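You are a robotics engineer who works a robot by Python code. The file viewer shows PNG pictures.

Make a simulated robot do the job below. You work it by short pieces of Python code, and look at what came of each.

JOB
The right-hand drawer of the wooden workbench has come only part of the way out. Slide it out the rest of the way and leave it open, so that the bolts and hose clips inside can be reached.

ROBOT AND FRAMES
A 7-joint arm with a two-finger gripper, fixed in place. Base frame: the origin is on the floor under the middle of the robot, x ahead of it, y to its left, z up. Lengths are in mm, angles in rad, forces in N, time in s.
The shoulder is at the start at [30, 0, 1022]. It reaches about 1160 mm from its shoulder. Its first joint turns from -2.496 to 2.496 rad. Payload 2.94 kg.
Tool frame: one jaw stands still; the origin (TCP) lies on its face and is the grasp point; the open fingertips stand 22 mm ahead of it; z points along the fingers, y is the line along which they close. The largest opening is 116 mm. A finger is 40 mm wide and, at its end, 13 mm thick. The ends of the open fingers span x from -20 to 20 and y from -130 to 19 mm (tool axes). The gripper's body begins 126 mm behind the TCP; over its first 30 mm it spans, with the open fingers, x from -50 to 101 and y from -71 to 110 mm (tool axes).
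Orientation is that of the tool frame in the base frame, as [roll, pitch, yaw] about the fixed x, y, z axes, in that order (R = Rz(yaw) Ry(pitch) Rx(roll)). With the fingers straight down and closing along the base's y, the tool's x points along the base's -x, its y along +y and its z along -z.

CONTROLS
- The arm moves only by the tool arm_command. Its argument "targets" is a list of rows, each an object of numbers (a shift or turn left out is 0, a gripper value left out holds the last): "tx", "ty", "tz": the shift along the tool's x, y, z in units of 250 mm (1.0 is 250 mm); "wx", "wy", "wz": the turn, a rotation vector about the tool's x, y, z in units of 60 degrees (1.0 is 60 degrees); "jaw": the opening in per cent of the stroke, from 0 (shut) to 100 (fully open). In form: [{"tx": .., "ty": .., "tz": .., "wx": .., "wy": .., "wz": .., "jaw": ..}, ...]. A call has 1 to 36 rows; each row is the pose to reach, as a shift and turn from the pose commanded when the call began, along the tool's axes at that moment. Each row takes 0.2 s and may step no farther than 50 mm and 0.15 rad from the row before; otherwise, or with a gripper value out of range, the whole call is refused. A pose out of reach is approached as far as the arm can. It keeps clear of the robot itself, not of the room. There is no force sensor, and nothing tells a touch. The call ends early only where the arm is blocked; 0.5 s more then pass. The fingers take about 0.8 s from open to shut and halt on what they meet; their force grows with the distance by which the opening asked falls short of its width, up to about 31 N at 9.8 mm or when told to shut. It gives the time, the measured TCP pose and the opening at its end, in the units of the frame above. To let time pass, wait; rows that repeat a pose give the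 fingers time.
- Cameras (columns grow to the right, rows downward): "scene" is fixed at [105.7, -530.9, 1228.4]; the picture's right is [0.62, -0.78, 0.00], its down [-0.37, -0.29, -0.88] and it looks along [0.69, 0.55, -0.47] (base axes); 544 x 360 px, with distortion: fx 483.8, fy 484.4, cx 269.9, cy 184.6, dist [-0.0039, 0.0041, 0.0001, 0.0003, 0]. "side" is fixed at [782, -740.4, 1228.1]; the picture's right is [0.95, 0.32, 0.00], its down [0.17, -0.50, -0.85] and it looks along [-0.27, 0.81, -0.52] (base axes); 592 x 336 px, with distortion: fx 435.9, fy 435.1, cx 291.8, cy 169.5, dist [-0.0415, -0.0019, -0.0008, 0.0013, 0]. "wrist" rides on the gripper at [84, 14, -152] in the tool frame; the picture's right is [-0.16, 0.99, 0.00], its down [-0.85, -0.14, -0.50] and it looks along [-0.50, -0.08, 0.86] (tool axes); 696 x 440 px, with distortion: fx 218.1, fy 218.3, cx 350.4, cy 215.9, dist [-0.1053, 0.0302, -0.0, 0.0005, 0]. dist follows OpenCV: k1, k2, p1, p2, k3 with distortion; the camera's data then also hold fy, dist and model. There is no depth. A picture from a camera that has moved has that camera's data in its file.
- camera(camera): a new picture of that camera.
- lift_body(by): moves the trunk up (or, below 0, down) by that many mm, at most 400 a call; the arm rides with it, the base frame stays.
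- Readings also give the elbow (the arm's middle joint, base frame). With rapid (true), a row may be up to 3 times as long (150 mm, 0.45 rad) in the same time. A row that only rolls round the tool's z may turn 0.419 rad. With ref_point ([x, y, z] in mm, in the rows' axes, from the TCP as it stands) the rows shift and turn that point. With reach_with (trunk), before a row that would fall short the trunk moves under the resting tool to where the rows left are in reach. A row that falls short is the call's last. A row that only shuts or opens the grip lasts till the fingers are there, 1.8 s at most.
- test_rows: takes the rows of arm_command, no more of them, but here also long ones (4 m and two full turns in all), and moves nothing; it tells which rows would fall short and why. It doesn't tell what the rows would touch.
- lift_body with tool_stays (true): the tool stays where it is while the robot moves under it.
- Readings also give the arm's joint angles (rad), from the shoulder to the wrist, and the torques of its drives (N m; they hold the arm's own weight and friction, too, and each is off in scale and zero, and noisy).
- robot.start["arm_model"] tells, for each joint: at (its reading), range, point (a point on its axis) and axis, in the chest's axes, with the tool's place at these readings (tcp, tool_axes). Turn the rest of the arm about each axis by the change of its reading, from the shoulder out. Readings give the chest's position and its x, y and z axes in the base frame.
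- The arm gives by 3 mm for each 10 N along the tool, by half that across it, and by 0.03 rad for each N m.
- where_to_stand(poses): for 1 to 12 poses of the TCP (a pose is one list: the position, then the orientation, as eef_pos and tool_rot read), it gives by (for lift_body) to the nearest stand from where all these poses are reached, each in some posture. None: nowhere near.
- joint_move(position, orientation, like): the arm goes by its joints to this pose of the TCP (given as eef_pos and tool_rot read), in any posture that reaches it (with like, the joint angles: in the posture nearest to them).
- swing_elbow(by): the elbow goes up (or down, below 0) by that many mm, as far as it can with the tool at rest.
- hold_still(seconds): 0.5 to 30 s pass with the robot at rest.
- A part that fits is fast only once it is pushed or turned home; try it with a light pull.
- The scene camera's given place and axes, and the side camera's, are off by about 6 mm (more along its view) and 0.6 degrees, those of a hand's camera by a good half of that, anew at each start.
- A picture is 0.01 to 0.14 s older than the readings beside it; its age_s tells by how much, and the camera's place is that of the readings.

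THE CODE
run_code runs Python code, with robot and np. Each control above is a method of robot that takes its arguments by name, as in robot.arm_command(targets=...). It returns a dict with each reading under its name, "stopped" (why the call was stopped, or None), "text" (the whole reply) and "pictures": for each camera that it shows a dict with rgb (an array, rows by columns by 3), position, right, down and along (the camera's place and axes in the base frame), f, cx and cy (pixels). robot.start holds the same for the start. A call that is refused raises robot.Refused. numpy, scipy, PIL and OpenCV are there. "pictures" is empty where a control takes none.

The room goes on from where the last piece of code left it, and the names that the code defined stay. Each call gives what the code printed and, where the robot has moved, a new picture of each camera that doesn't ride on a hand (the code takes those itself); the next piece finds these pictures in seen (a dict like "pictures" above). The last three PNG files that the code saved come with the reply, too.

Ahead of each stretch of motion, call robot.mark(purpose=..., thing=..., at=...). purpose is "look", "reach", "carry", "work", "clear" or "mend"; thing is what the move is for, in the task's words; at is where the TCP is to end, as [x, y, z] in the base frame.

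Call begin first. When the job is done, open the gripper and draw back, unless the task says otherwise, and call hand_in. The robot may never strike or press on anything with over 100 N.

Request:
begin()

```text
The code runs in /workdir/runs/start0.
time: 0.0
eef_pos: [631.0, 8.4, 932.2]
tool_rot: [3.14, 0.0, -3.141]
opening: 116.2
joint angles: [-0.033, 0.298, 0.016, 0.291, -0.023, 0.358, 0.017]
joint torques: [-0.06, -17.07, -0.32, -4.9, -0.06, -0.08, -0.07]
elbow: [448.3, 5.7, 1372.7]
trunk travel left (down, up): [-200.0, 290.0]
chest position: [3.1, 0.2, 1105.7]
chest axes: [[1.0, 0.0004, -0.0022], [-0.0004, 1.0, 0.0], [0.0022, 0.0, 1.0]]
at 0 s; pictures: scene, side
```

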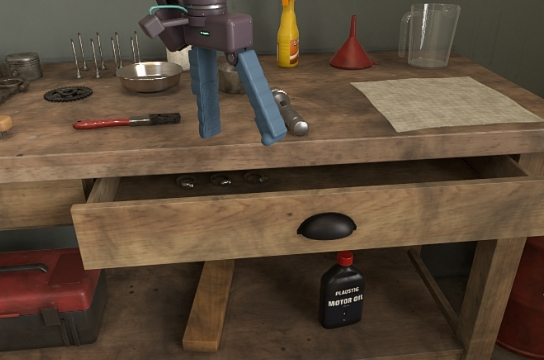

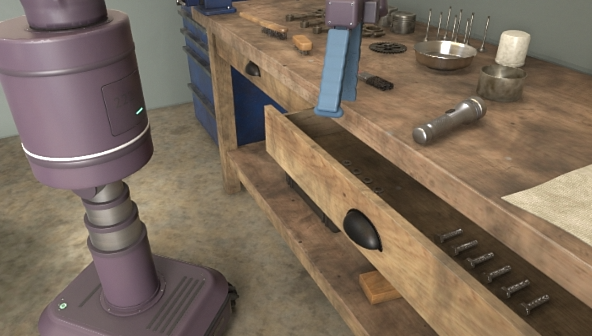

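```python
from PIL import Image
import json
print(robot.start.keys())
print(robot.start['text'])
print(robot.start['arm_model'])
P0=dict(robot.start['pictures'])
P0['wrist']=robot.camera(camera='wrist')['pictures']['wrist']
for k,p in P0.items():
    print(k,{a:b for a,b in p.items() if a!='rgb'})
    im=Image.fromarray(p['rgb']); im.resize((im.width*3,im.height*3),Image.LANCZOS).save(f'{k}0.png')
```

```text
dict_keys(['stopped', 'text', 'time', 'eef_pos', 'tool_rot', 'opening', 'joint angles', 'joint torques', 'elbow', 'trunk travel left (down, up)', 'chest position', 'chest axes', 'pictures', 'arm_model'])
time: 0.0
eef_pos: [631.0, 8.4, 932.2]
tool_rot: [3.14, 0.0, -3.141]
opening: 116.2
joint angles: [-0.033, 0.298, 0.016, 0.291, -0.023, 0.358, 0.017]
joint torques: [-0.06, -17.07, -0.32, -4.9, -0.06, -0.08, -0.07]
elbow: [448.3, 5.7, 1372.7]
trunk travel left (down, up): [-200.0, 290.0]
chest position: [3.1, 0.2, 1105.7]
chest axes: [[1.0, 0.0004, -0.0022], [-0.0004, 1.0, 0.0], [0.0022, 0.0, 1.0]]
{'at': [-0.03264, 0.29897, 0.01606, 0.29217, -0.02286, 0.35832, 0.0178], 'range': [[-2.46091, 2.46091], [-0.41888, 0.64577], [-0.62832, 0.62832], [-0.29671, 0.64577], [-2.86234, 2.86234], [-0.68068, 0.68068], [-3.00197, 3.00197]], 'point': [[27.8, 0.0, -83.9], [85.8, 1.9, 122.7], [192.1, 4.2, 208.0], [443.2, 4.9, 268.8], [503.3, 6.0, 236.6], [626.0, 8.2, 92.8], [626.2, 8.2, 32.8]], 'axis': [[0.0022, 0.0, -1.0], [-0.0977, 2.9984, -0.0001], [1.2509, 0.0407, -1.56], [-0.0298, 3.9991, 0.0804], [0.881, 0.0161, -0.4729], [-0.0549, 2.9995, -0.0003], [0.0035, 0.0, -1.0]], 'slides': [False, False, False, False, False, False, False], 'tcp': [626.9, 8.2, -170.2], 'tool_axes': [[-1.0, -0.0004, -0.0035], [-0.0004, 1.0, 0.0], [0.0035, 0.0, -1.0]]}
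scene {'position': array([ 105.7, -530.9, 1228.4]), 'right': array([ 0.62  , -0.7846,  0.    ]), 'down': array([-0.3725, -0.2944, -0.8801]), 'along': array([ 0.6905,  0.5457, -0.4748]), 'f': 483.8, 'cx': 269.9, 'cy': 184.6, 'fy': 484.4, 'dist': array([-0.0039,  0.0041,  0.0001,  0.0003,  0.    ]), 'model': 'radial', 'age_s': 0.089}
wrist {'position': array([ 547.8,   23.9, 1082.4]), 'right': array([ 1.631e-01,  9.866e-01, -3.000e-04]), 'down': array([ 0.8533, -0.1409,  0.5021]), 'along': array([ 0.4953, -0.0821, -0.8648]), 'f': 218.1, 'cx': 350.4, 'cy': 215.9, 'fy': 218.3, 'dist': array([-0.1053,  0.0302, -0.    ,  0.0005,  0.    ]), 'model': 'radial', 'age_s': 0.094}
side {'position': array([ 782. , -740.4, 1228.1]), 'right': array([0.9489, 0.3156, 0.    ]), 'down': array([ 0.1654, -0.4973, -0.8516]), 'along': array([-0.2688,  0.8081, -0.5241]), 'f': 435.9, 'cx': 291.8, 'cy': 169.5, 'fy': 435.1, 'dist': array([-0.0415, -0.0019, -0.0008,  0.0013,  0.    ]), 'model': 'radial', 'age_s': 0.082}
at 0 s; pictures: scene0.png, side0.png
```

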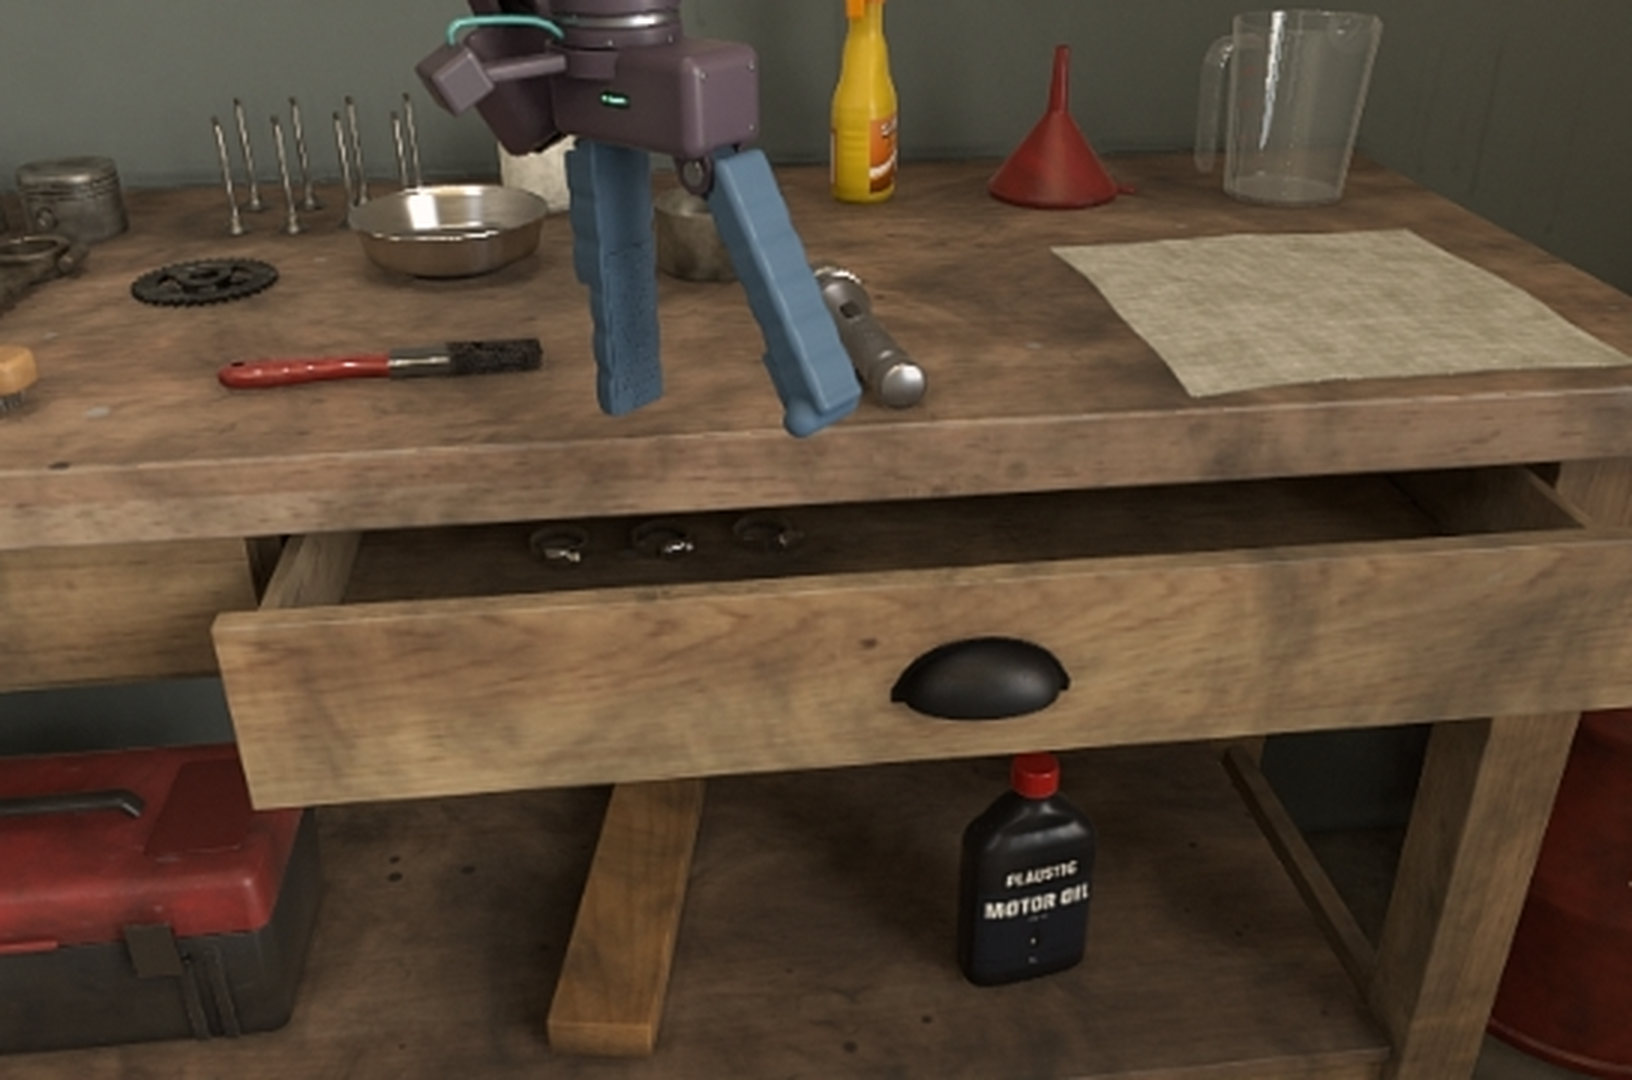

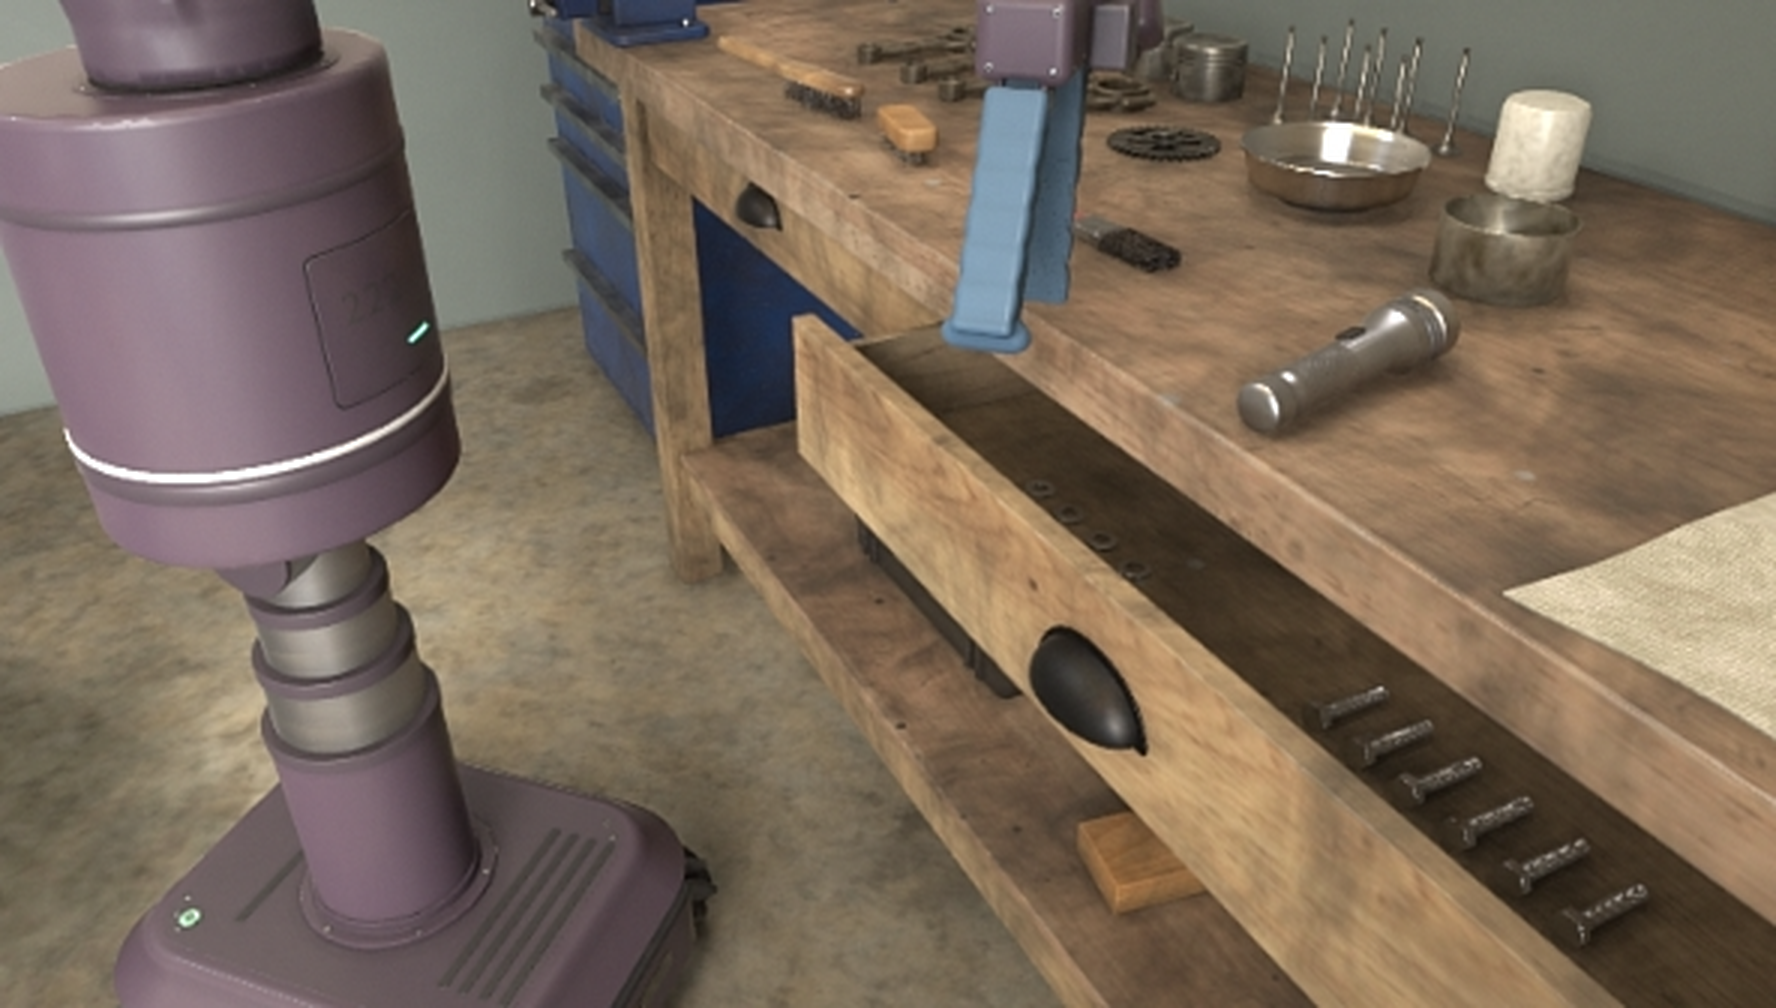

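View /workdir/runs/start0/wrist0.png

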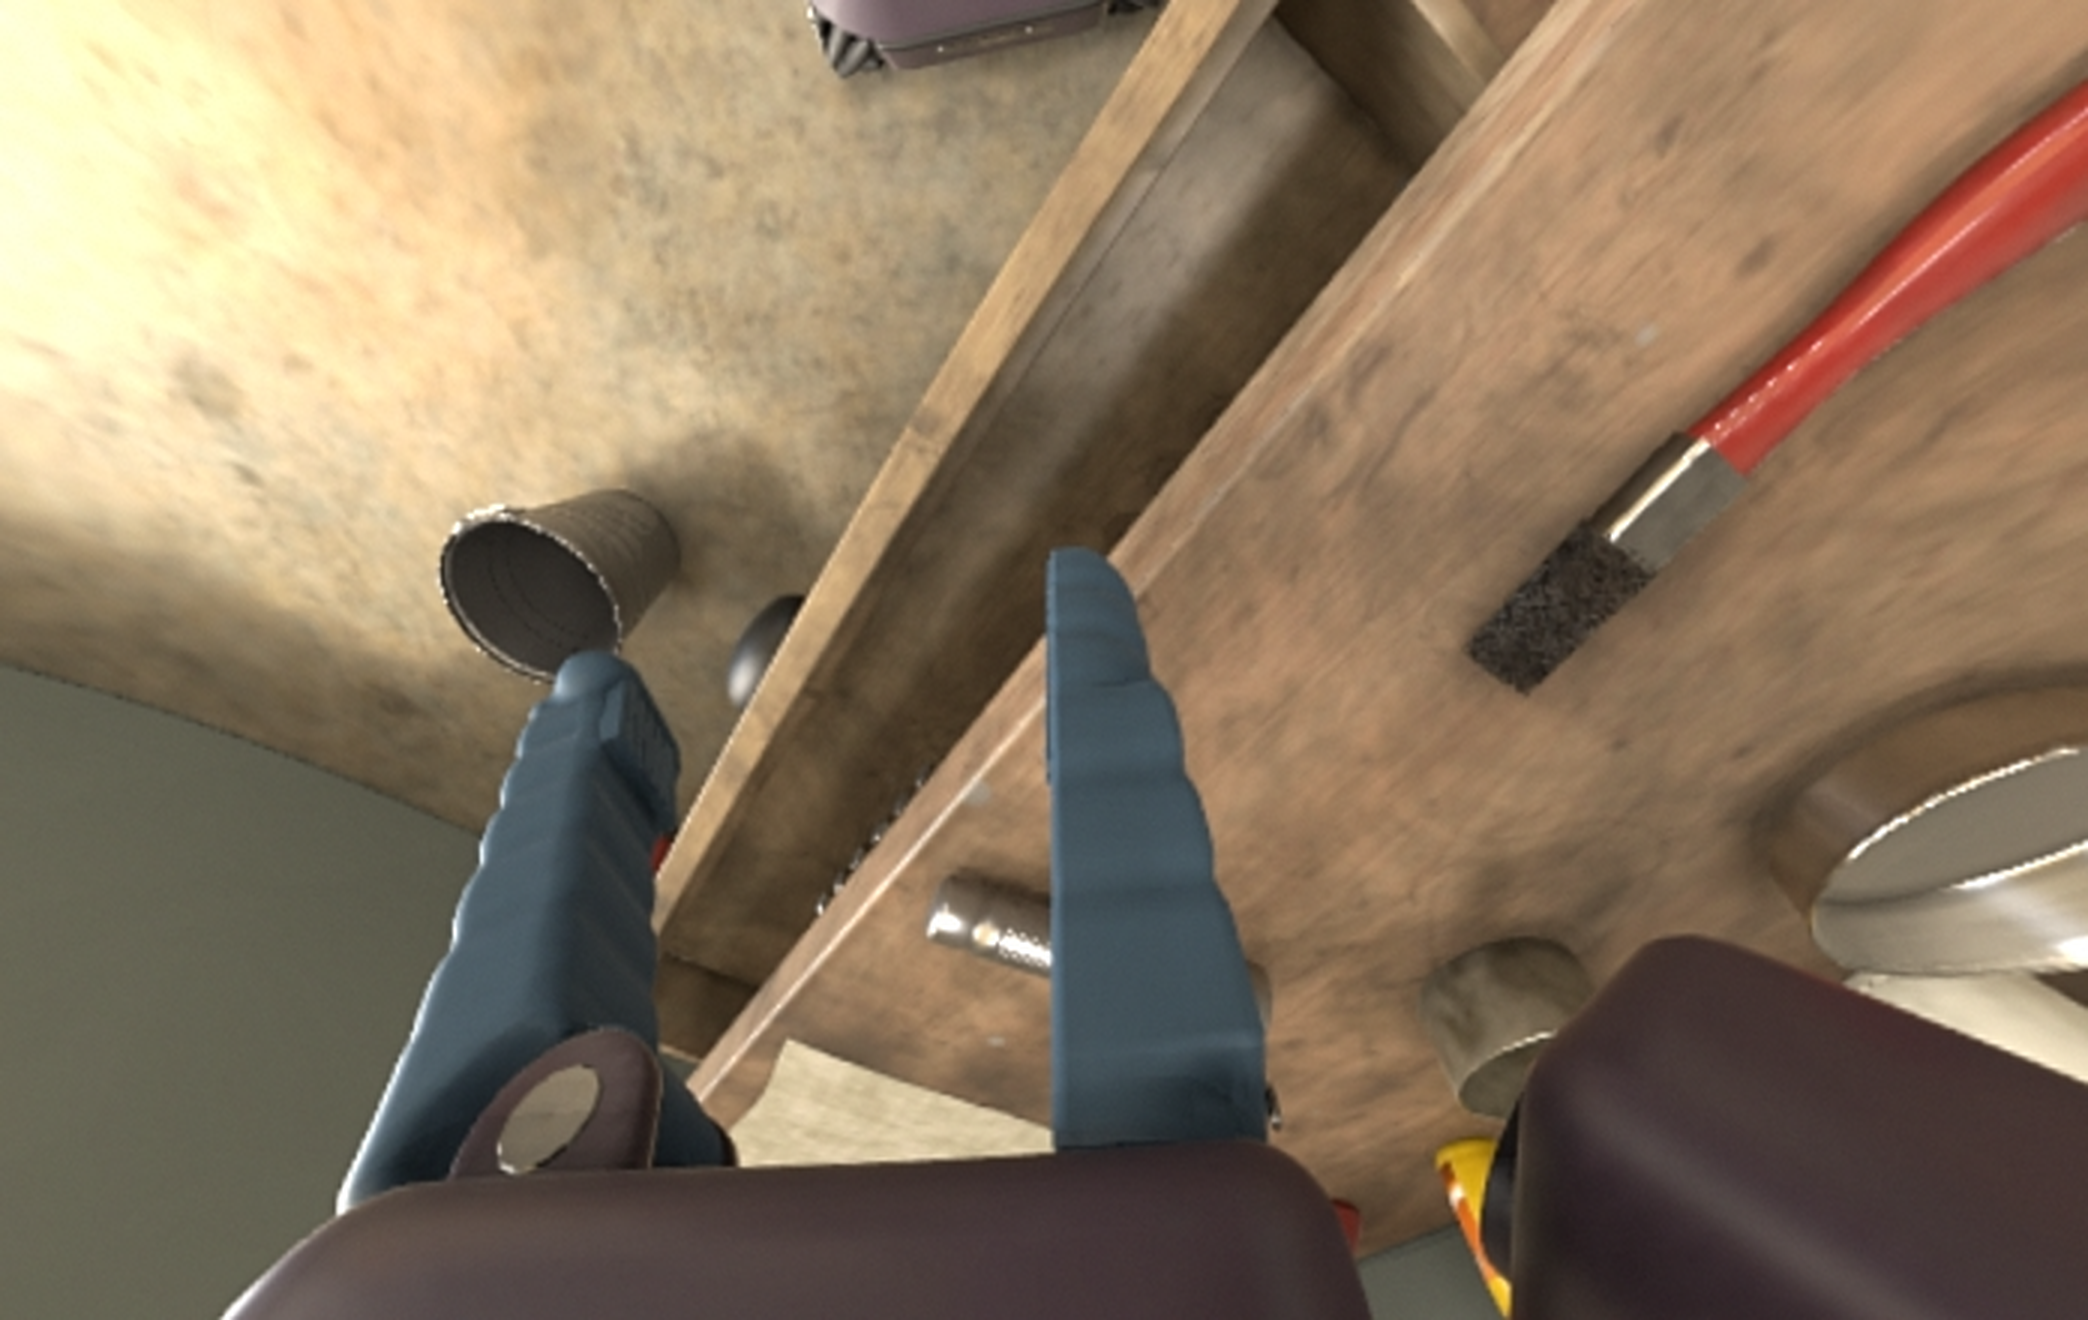

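```python
import cv2
from scipy.spatial.transform import Rotation as Rot
np.set_printoptions(precision=3,suppress=True)
def Kof(p): return np.array([[p['f'],0,p['cx']],[0,p.get('fy',p['f']),p['cy']],[0,0,1.]])
def ray(p,uv):
    n=cv2.undistortPointsIter(np.array([[uv]],float),Kof(p),np.array(p['dist'],float),None,None,(3,100,1e-9))[0,0]
    d=n[0]*p['right']+n[1]*p['down']+p['along']; return np.array(p['position'],float),d/np.linalg.norm(d)
def proj(p,X):
    X=np.atleast_2d(X)-p['position']; C=np.c_[X@p['right'],X@p['down'],X@p['along']]
    return cv2.projectPoints(C,np.zeros(3),np.zeros(3),Kof(p),np.array(p['dist'],float))[0][:,0]
def tri(obs):
    A=np.zeros((3,3));b=np.zeros(3);rs=[ray(p,uv) for p,uv in obs]
    for o,d in rs:
        M=np.eye(3)-np.outer(d,d);A+=M;b+=M@o
    X=np.linalg.solve(A,b); return X,[round(float(np.linalg.norm(np.cross(X-o,d))),1) for o,d in rs]
def onz(p,uv,z):
    o,d=ray(p,uv); return o+d*(z-o[2])/d[2]
def up(u,v,s=3): return ((u+.5)/s-.5,(v+.5)/s-.5)
S,D,W=P0['scene'],P0['side'],P0['wrist']
print('top-left outer',tri([(S,up(213,627)),(D,up(794,321))]))
print('top-left inner',tri([(S,up(219,613)),(D,up(814,315))]))
print('bottom-left outer',tri([(S,up(253,809)),(D,up(799,455))]))
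print('handle right',tri([(S,up(1069,685)),(D,up(1145,753))]))
print('knot',tri([(S,up(869,644)),(D,up(1034,583))]))
print('cloth corner',tri([(S,up(1195,397)),(D,up(1504,595)),(W,up(789,1040))]))
print('spot',tri([(S,up(97,412)),(D,up(933,183)),(W,up(1646,334))]))
print('spot2',tri([(S,up(1005,345)),(D,up(1526,476)),(W,up(995,1042))]))
def crop(p,box,s,name,gain=1):
    im=Image.fromarray(np.clip(p['rgb']*float(gain),0,255).astype(np.uint8)).crop(box); im.resize((im.width*s,im.height*s),Image.BICUBIC).save(name)
crop(S,(280,180,380,260),12,'a.png',1.5);crop(D,(320,180,420,270),12,'b.png',1.5);crop(S,(50,160,150,280),10,'c.png',1.5)
```

```text
top-left outer (array([426.895, 127.718, 825.938]), [2.4, 2.4])
top-left inner (array([438.12 , 140.71 , 825.918]), [1.2, 1.2])
bottom-left outer (array([426.467, 128.783, 705.518]), [1.3, 1.3])
handle right (array([ 752.923, -210.184,  762.296]), [0.9, 0.9])
knot (array([ 672.525, -124.456,  796.367]), [0.9, 0.9])
cloth corner (array([ 902.889, -195.829,  885.538]), [6.6, 2.9, 5.8])
spot (array([513.732, 220.728, 904.944]), [71.9, 9.1, 78.1])
spot2 (array([916.583, -65.342, 884.699]), [8.0, 5.3, 5.6])
at 0 s; pictures: a.png, b.png, c.png
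```

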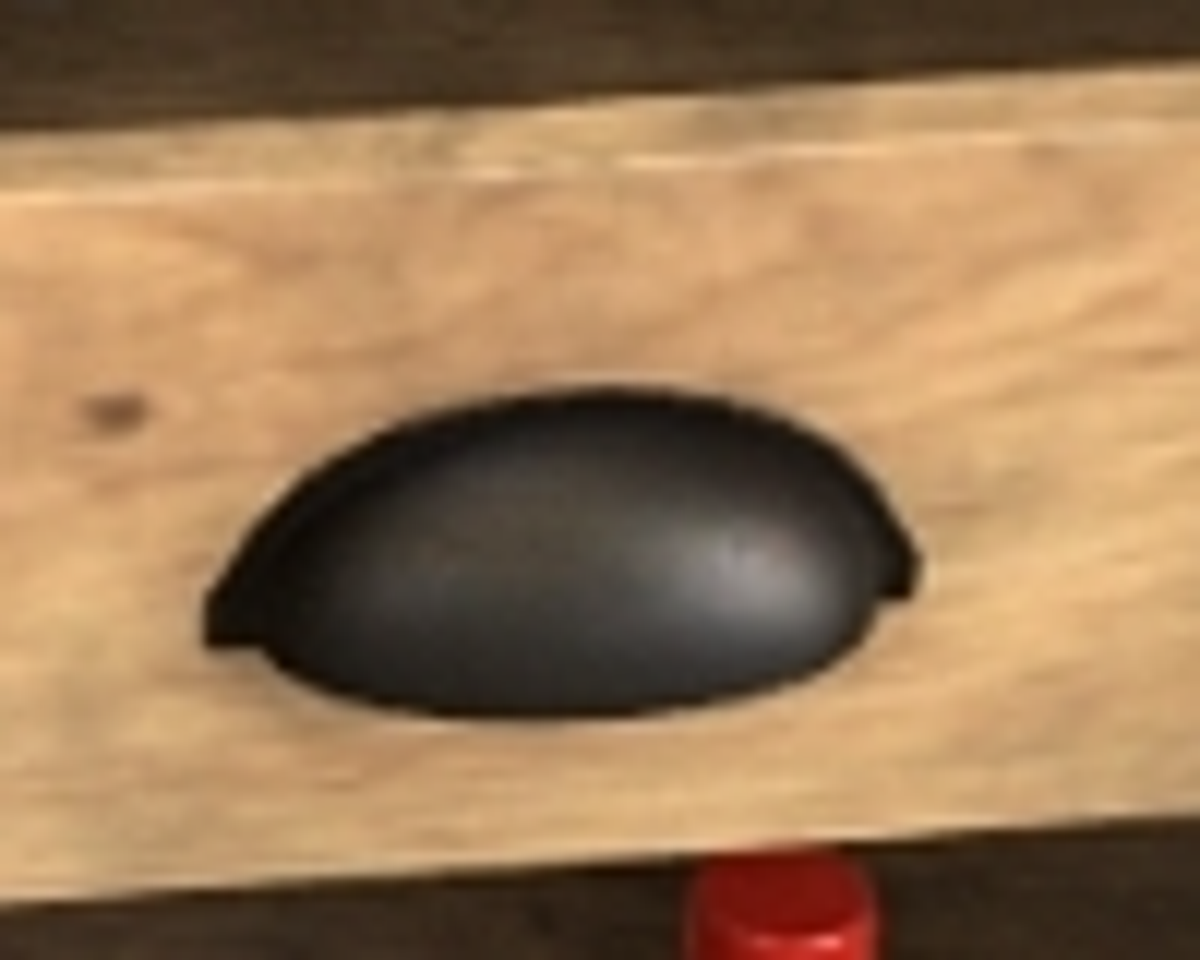

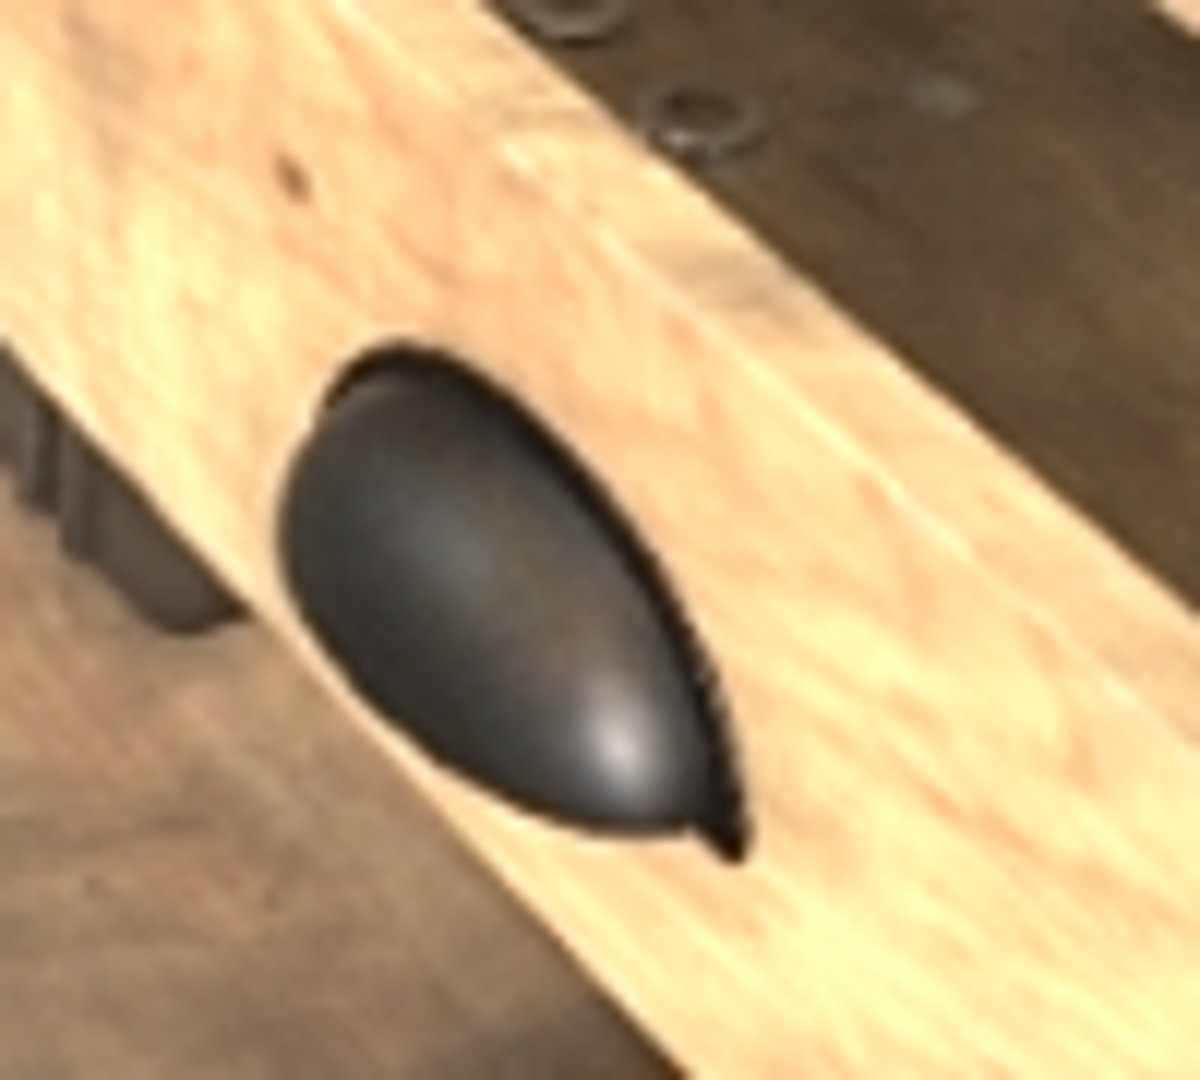

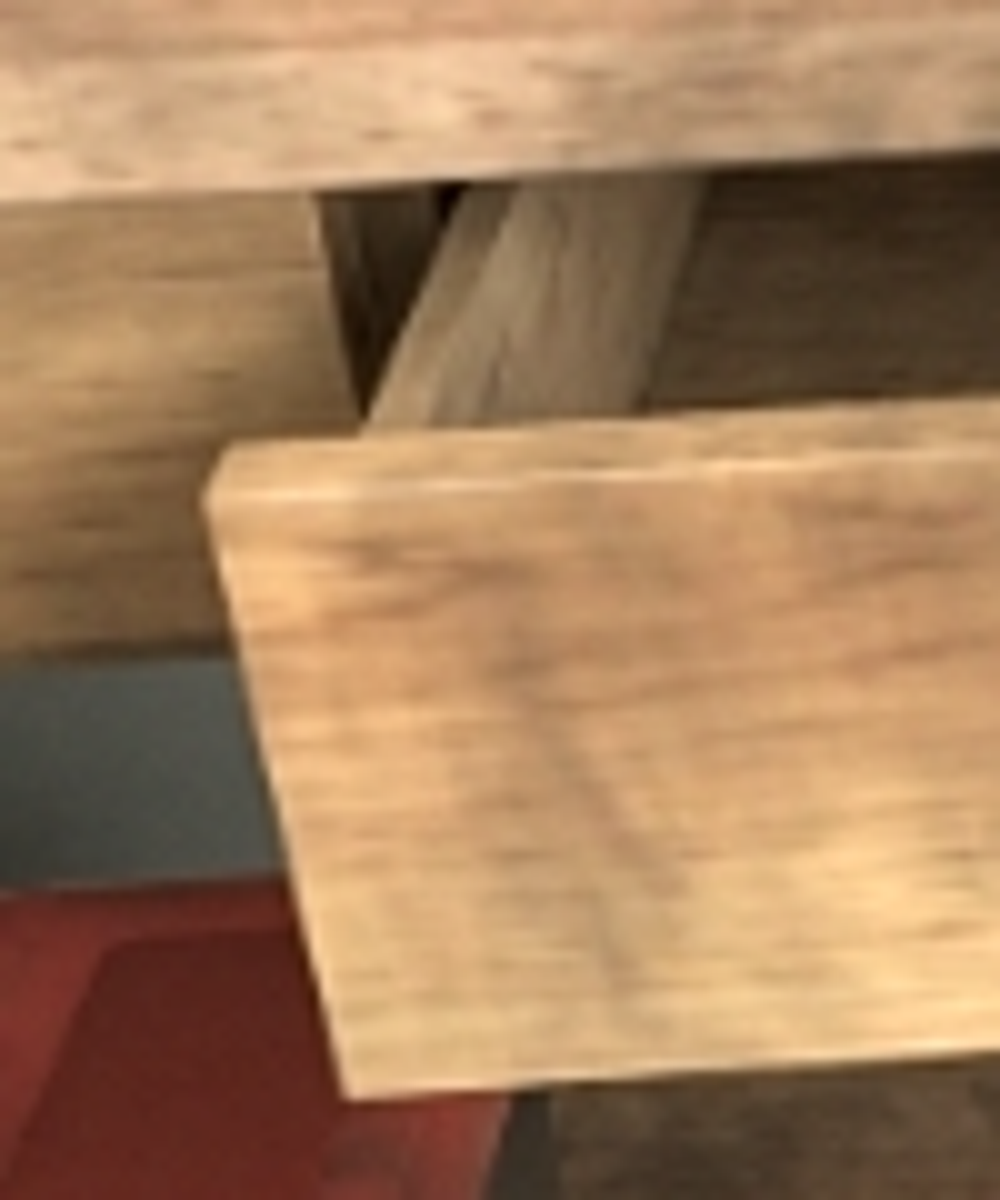

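```python
def show(name,p,pts,z):
    X=np.array([onz(p,up(*q),z) for q in pts]); c=X.mean(0); u=np.linalg.svd(X-c)[2][0]; u*=np.sign(u[0])
    print(name,'ang',np.degrees(np.arctan2(u[1],u[0])).round(2),X[:,:2].round(1).tolist()); return X
L={}
L['S outer']=show('S outer',S,[(213,629),(840,589),(1139,570),(1600,541)],826)
L['S inner']=show('S inner',S,[(219,613),(840,573),(1139,555),(1600,529)],826)
L['D inner']=show('D inner',D,[(814,315),(1080,540),(1259,693),(1630,1005)],826)
L['W outer']=show('W outer',W,[(1168,2),(905,430),(803,598),(660,873)],826)
L['W inner']=show('W inner',W,[(1240,2),(945,450),(800,688),(662,925)],826)
L['S bench top']=show('S bench top',S,[(5,474),(600,442),(1000,420),(1600,387)],885)
L['D bench top']=show('D bench top',D,[(850,205),(1200,422),(1500,615),(1770,792)],885)
L['W bench top']=show('W bench top',W,[(1630,2),(1400,280),(960,790),(700,1095)],885)
a=np.radians(-46); u=np.array([np.cos(a),np.sin(a),0]); n=np.array([-np.sin(a),np.cos(a),0])
for k,X in L.items(): print(k,'n',(X@n).round(1),'u',(X@u).round(0))
print('handle',np.array([752.9,-210.2,762])@n,np.array([752.9,-210.2,762])@u)
def onn(p,uv,c):
    o,d=ray(p,uv); return o+d*(c-o@n)/(d@n)
for q in [(892,700),(1069,688),(990,637)]:
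    X=onn(S,up(*q),395.5);print(X,X@u)
# left drawer face
X,e=tri([(S,up(243,535)),(D,up(940,315))]);print(X,e,X@n)
```

```text
S outer ang -44.41 [[427.7, 130.3], [669.5, -106.2], [793.1, -227.3], [995.5, -425.9]]
S inner ang -44.58 [[439.1, 142.9], [684.1, -95.1], [809.5, -218.9], [1012.3, -422.1]]
D inner ang -44.58 [[438.9, 137.7], [695.4, -115.4], [802.7, -222.1], [948.0, -363.6]]
W outer ang -44.71 [[476.3, 71.2], [589.4, -40.5], [651.3, -104.6], [810.0, -258.7]]
W inner ang -44.86 [[479.6, 92.9], [599.6, -27.1], [696.4, -122.8], [856.8, -282.6]]
S bench top ang -43.91 [[401.4, 274.2], [637.4, 45.7], [809.6, -119.8], [1091.3, -390.2]]
D bench top ang -43.64 [[437.2, 228.4], [749.2, -64.6], [898.1, -209.2], [988.8, -298.5]]
W bench top ang -44.97 [[510.0, 167.4], [561.0, 118.4], [719.6, -42.1], [955.3, -276.6]]
S outer n [398.2 407.8 412.6 420.2] u [203. 541. 714. 998.]
S inner n [415.1 426.1 430.3 434.9] u [ 202.  544.  720. 1007.]
D inner n [411.4 420.1 423.1 429.4] u [206. 566. 717. 920.]
W outer n [392.1 395.8 395.9 402.9] u [280. 439. 528. 749.]
W inner n [409.5 412.5 415.6 420.1] u [266. 436. 572. 798.]
S bench top n [479.2 490.3 499.2 514. ] u [  82.  410.  649. 1039.]
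D bench top n [473.1 494.  500.7 504. ] u [139. 567. 774. 902.]
W bench top n [483.1 485.8 488.4 495. ] u [234. 305. 530. 863.]
handle 395.57374620448917 674.2135131497635
[ 681.051 -135.904  757.809] 570.8587235200606
[ 753.283 -210.703  759.226] 674.8418535652642
[ 719.277 -175.488  796.949] 625.8875361913804
[513.822 239.531 803.247] [8.0, 8.0] 536.0050465680725
at 0 s; pictures: none, as the robot has not moved
```

```python
a=np.radians(-44.6); u=np.array([np.cos(a),np.sin(a),0]); n=np.array([-np.sin(a),np.cos(a),0]); ez=np.array([0,0,1.])
def B(X): X=np.array(X,float); return np.stack([X@u,X@n,X[...,2]],-1)
def Wd(uu,nn,z): return uu*u+nn*n+z*ez
for k,X in L.items(): print(k,'n',(X@n).round(1),'u',(X@u).round(0))
print('handle r',B([752.9,-210.2,762]),'l',B([681,-135.9,758]))
print('left drawer handle',B(onz(D,up(780,229),760)),'left drawer lower edge',B(onz(S,up(100,684),706)),B(onz(D,up(780,270),706)))
X,e=tri([(S,up(903,385)),(D,up(1260,408)),(W,up(935,910))]);print('torch tail',B(X),e)
X,e=tri([(S,up(800,430)),(D,up(985,340))]);print('moving tip',X,e)
X,e=tri([(S,up(630,410)),(D,up(1040,300))]);print('fixed tip',X,e)
print('tcp in scene',proj(S,[631,8.4,932.2])*3,proj(S,[631,8.4,910.2])*3,proj(D,[651,8.4,910.2])*3)
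def Rof(r): return Rot.from_euler('xyz',r).as_matrix()
def Rdown(yaw): return Rot.from_euler('z',yaw).as_matrix()@np.diag([-1.,1,-1])
def rows_from(p0,R0,poses):
    out=[]
    for p,R,j in poses:
        t=R0.T@(np.array(p)-p0)/250; w=Rot.from_matrix(R0.T@R).as_rotvec()/np.radians(60)
        r=dict(tx=t[0],ty=t[1],tz=t[2],wx=w[0],wy=w[1],wz=w[2])
        if j is not None: r['jaw']=j
        out.append({k:float(v) for k,v in r.items()})
    return out
p0=np.array(robot.start['eef_pos']);R0=Rof(robot.start['tool_rot'])
print('start',B(p0))
for yaw in (135.4,-44.6):
    Rg=Rdown(np.radians(yaw))
    ps=[(Wd(530,385,900),Rg,40),(Wd(530,385,810),Rg,40)]+[(Wd(530,x,810),Rg,0) for x in (300,200,150,100,50)]
    print(yaw,robot.test_rows(targets=rows_from(p0,R0,ps))['text'])
```

```text
S outer n [393.1 394.4 395.1 395.7] u [ 213.  551.  724. 1008.]
S inner n [410.  412.7 412.5 410.2] u [ 212.  554.  730. 1017.]
D inner n [406.2 406.1 405.4 406.8] u [216. 576. 727. 930.]
W outer n [385.1 385.  382.9 384.5] u [289. 448. 537. 758.]
W inner n [402.9 401.8 401.5 400.4] u [276. 446. 582. 808.]
S bench top n [477.1 480.1 483.2 488.4] u [  93.  422.  661. 1051.]
D bench top n [469.6 480.  481.7 481.8] u [151. 579. 786. 914.]
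W bench top n [477.2 478.2 475.3 473.8] u [246. 316. 542. 874.]
handle r [683.677 378.983 762.   ] l [580.312 381.402 758.   ]
left drawer handle [-149.871  532.912  760.   ] left drawer lower edge [ 86.106 538.616 706.   ] [-170.426  539.609  706.   ]
torch tail [602.017 499.772 899.857] [4.1, 0.6, 4.5]
moving tip [ 632.844 -107.147  936.002] [0.8, 0.8]
fixed tip [637.509  19.047 911.463] [0.4, 0.4]
tcp in scene [[632.432 383.025]] [[634.716 420.04 ]] [[1056.791  309.201]]
start [443.39 449.04 932.2 ]
135.4 every row is in reach
-44.6 every row is in reach
at 0 s; pictures: scene, side
```

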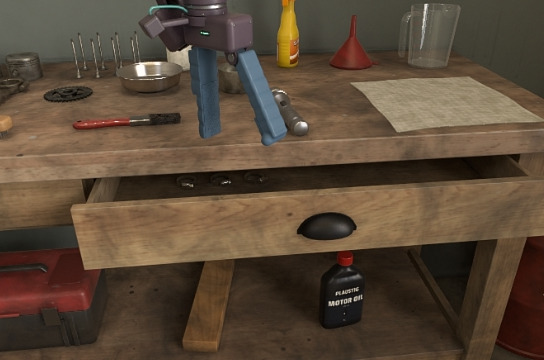

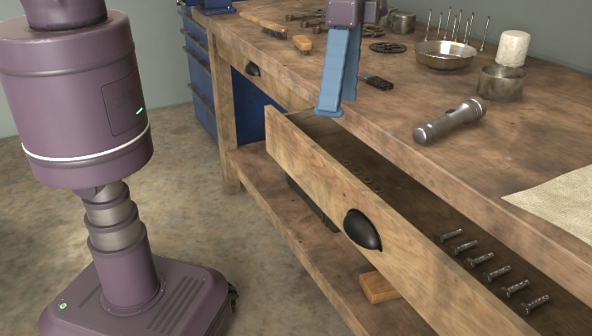

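```python
Rg=Rdown(np.radians(135.4))
pre=Wd(545,376,885)
N=19
# trapezoid timing
v=np.minimum(1,np.minimum(np.arange(1,N+1),np.arange(N,0,-1))/2.6); s=np.cumsum(v)/v.sum()
sm=lambda x:(lambda t:t*t*(3-2*t))(np.clip(x,0,1))
b0=B(p0); poses=[]
for k,si in enumerate(s):
    uu=b0[0]+(545-b0[0])*si; nn=b0[1]+(376-b0[1])*np.sin(si*np.pi/2); z=b0[2]+(885-b0[2])*sm((si-.35)/.65)
    poses.append((Wd(uu,nn,z),Rdown(np.radians(135.4)*si),max(40,100-15*(k+1))))
print('max step',np.diff(np.r_[0,s]).max()*np.radians(135.4))
rows=rows_from(p0,R0,poses)
t=robot.test_rows(targets=rows);print(t['text'])
if 'every row' in t['text']:
    robot.mark(purpose='reach',thing='right-hand drawer',at=pre.tolist())
    r=robot.arm_command(targets=rows);print(r['text']);print(B(r['eef_pos']))
    cp,cR=pre,Rg
    W1=robot.camera(camera='wrist')['pictures']['wrist']
    im=Image.fromarray(W1['rgb']); im.resize((im.width*3,im.height*3),Image.LANCZOS).save('w1.png')
```

```text
max step 0.13653904663824093
every row is in reach
time: 4.3
eef_pos: [651.0, -115.4, 884.5]
tool_rot: [3.14, -0.002, -0.779]
opening: 46.7
joint angles: [-0.035, 0.353, 0.175, 0.239, -0.19, 0.368, -2.546]
joint torques: [0.17, -17.86, -1.34, -4.9, 0.02, -0.06, -0.06]
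elbow: [468.1, -80.8, 1322.9]
joints allow a turn about the tool's z of: [5.76, -0.349]
trunk travel left (down, up): [-200.0, 290.0]
chest position: [3.2, -0.3, 1105.7]
chest axes: [[1.0, 0.0, -0.0023], [0.0, 1.0, 0.0004], [0.0023, -0.0004, 1.0]]
[544.557 374.934 884.5  ]
at 4 s; pictures: scene, side
```

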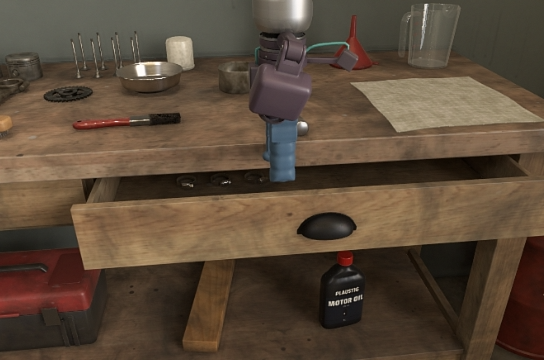

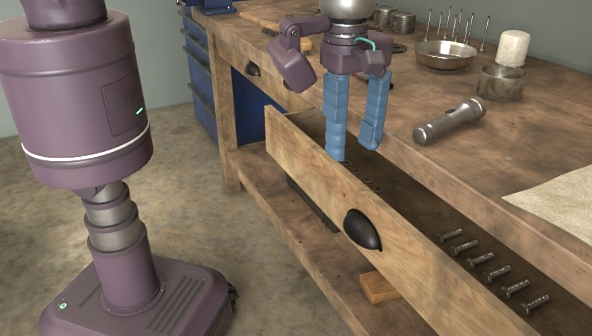

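View /workdir/runs/start0/w1.png

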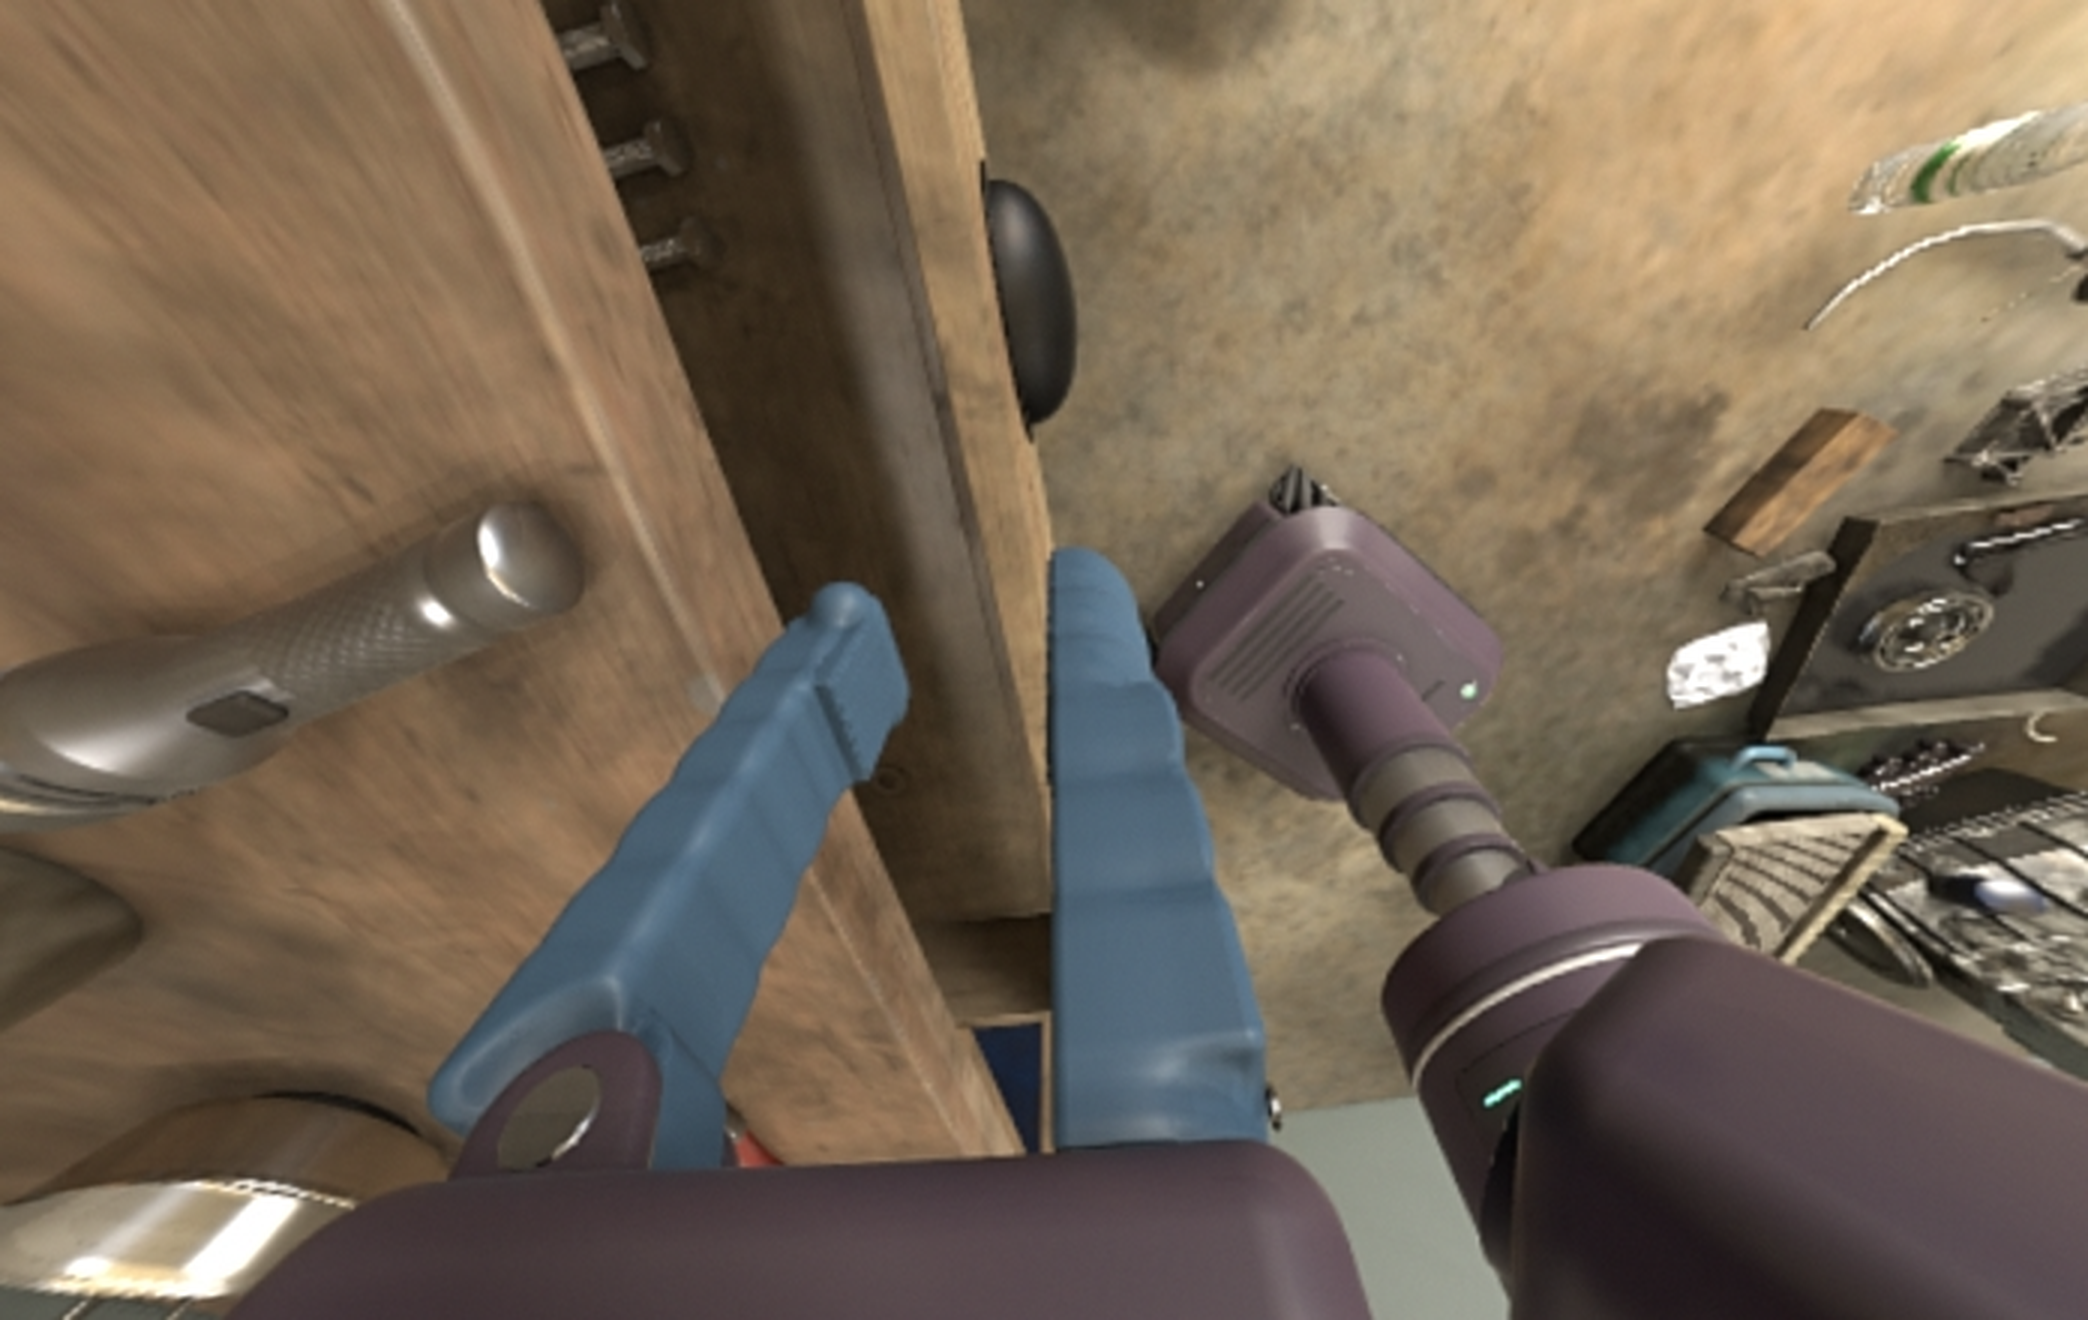

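```python
print(B(W1['position']))
for nm,pts,z in [('outer',[(961,3),(980,150),(1035,450),(1050,540)],826),('inner',[(864,3),(912,200),(962,440),(1020,700)],826),('bench',[(397,3),(520,260),(640,530),(830,910)],885)]:
    X=show(nm,W1,pts,z);print(B(X).round(1).tolist())
# fixed finger's face edge in the wrist picture
pm=np.array(r['eef_pos']);Rm=Rof(r['tool_rot'])
for q in [(20,0,22),(20,0,0),(20,0,-20),(20,0,-60),(20,13,22)]:
    print(q,(proj(W1,pm+Rm@np.array(q))+.5)*3-.5)
S1,D1=seen['scene'],seen['side']
for q in [(20,0,22),(-20,0,22),(20,13,22),(-20,13,22)]:
    print(q,proj(S1,pm+Rm@np.array(q)),proj(D1,pm+Rm@np.array(q)))
X,e=tri([(S,up(903,385)),(D,up(1260,408)),(W,up(935,910)),(W1,up(530,550))]);print('torch tail',B(X),e)
X,e=tri([(S,up(1069,688)),(D,up(1145,753)),(W1,up(983,160))]);print('handle r',B(X),e)
crop(D1,(300,110,400,190),10,'a.png');crop(S1,(240,130,340,210),10,'b.png')
```

```text
[ 628.827  361.971 1037.3  ]
outer ang -45.28 [[757.8, -223.1], [736.6, -199.4], [677.4, -141.2], [655.7, -119.2]]
[[696.3, 373.2, 826.0], [664.5, 375.2, 826.0], [581.5, 375.1, 826.0], [550.6, 375.6, 826.0]]
inner ang -45.01 [[777.8, -209.2], [745.5, -178.7], [698.2, -130.4], [626.8, -58.7]]
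[[700.7, 397.2, 826.0], [656.3, 396.2, 826.0], [588.7, 397.4, 826.0], [487.5, 398.3, 826.0]]
bench ang -45.39 [[824.8, -152.7], [798.3, -124.0], [755.2, -79.8], [651.8, 23.3]]
[[694.4, 470.4, 885.0], [655.4, 472.2, 885.0], [593.7, 473.4, 885.0], [447.8, 474.2, 885.0]]
(20, 0, 22) [[1043.879  539.321]]
(20, 0, 0) [[1043.002  570.363]]
(20, 0, -20) [[1042.015  605.648]]
(20, 0, -60) [[1039.179  708.774]]
(20, 13, 22) [[1089.499  532.004]]
(20, 0, 22) [[289.76  181.737]] [[341.675 162.334]]
(-20, 0, 22) [[265.082 183.222]] [[329.066 151.784]]
(20, 13, 22) [[291.059 185.548]] [[334.934 164.162]]
(-20, 13, 22) [[266.022 187.076]] [[322.513 153.466]]
torch tail [600.482 497.936 899.625] [5.5, 3.0, 3.1, 5.1]
handle r [679.157 379.885 759.022] [5.2, 2.7, 6.5]
at 4 s; pictures: a.png, b.png
```

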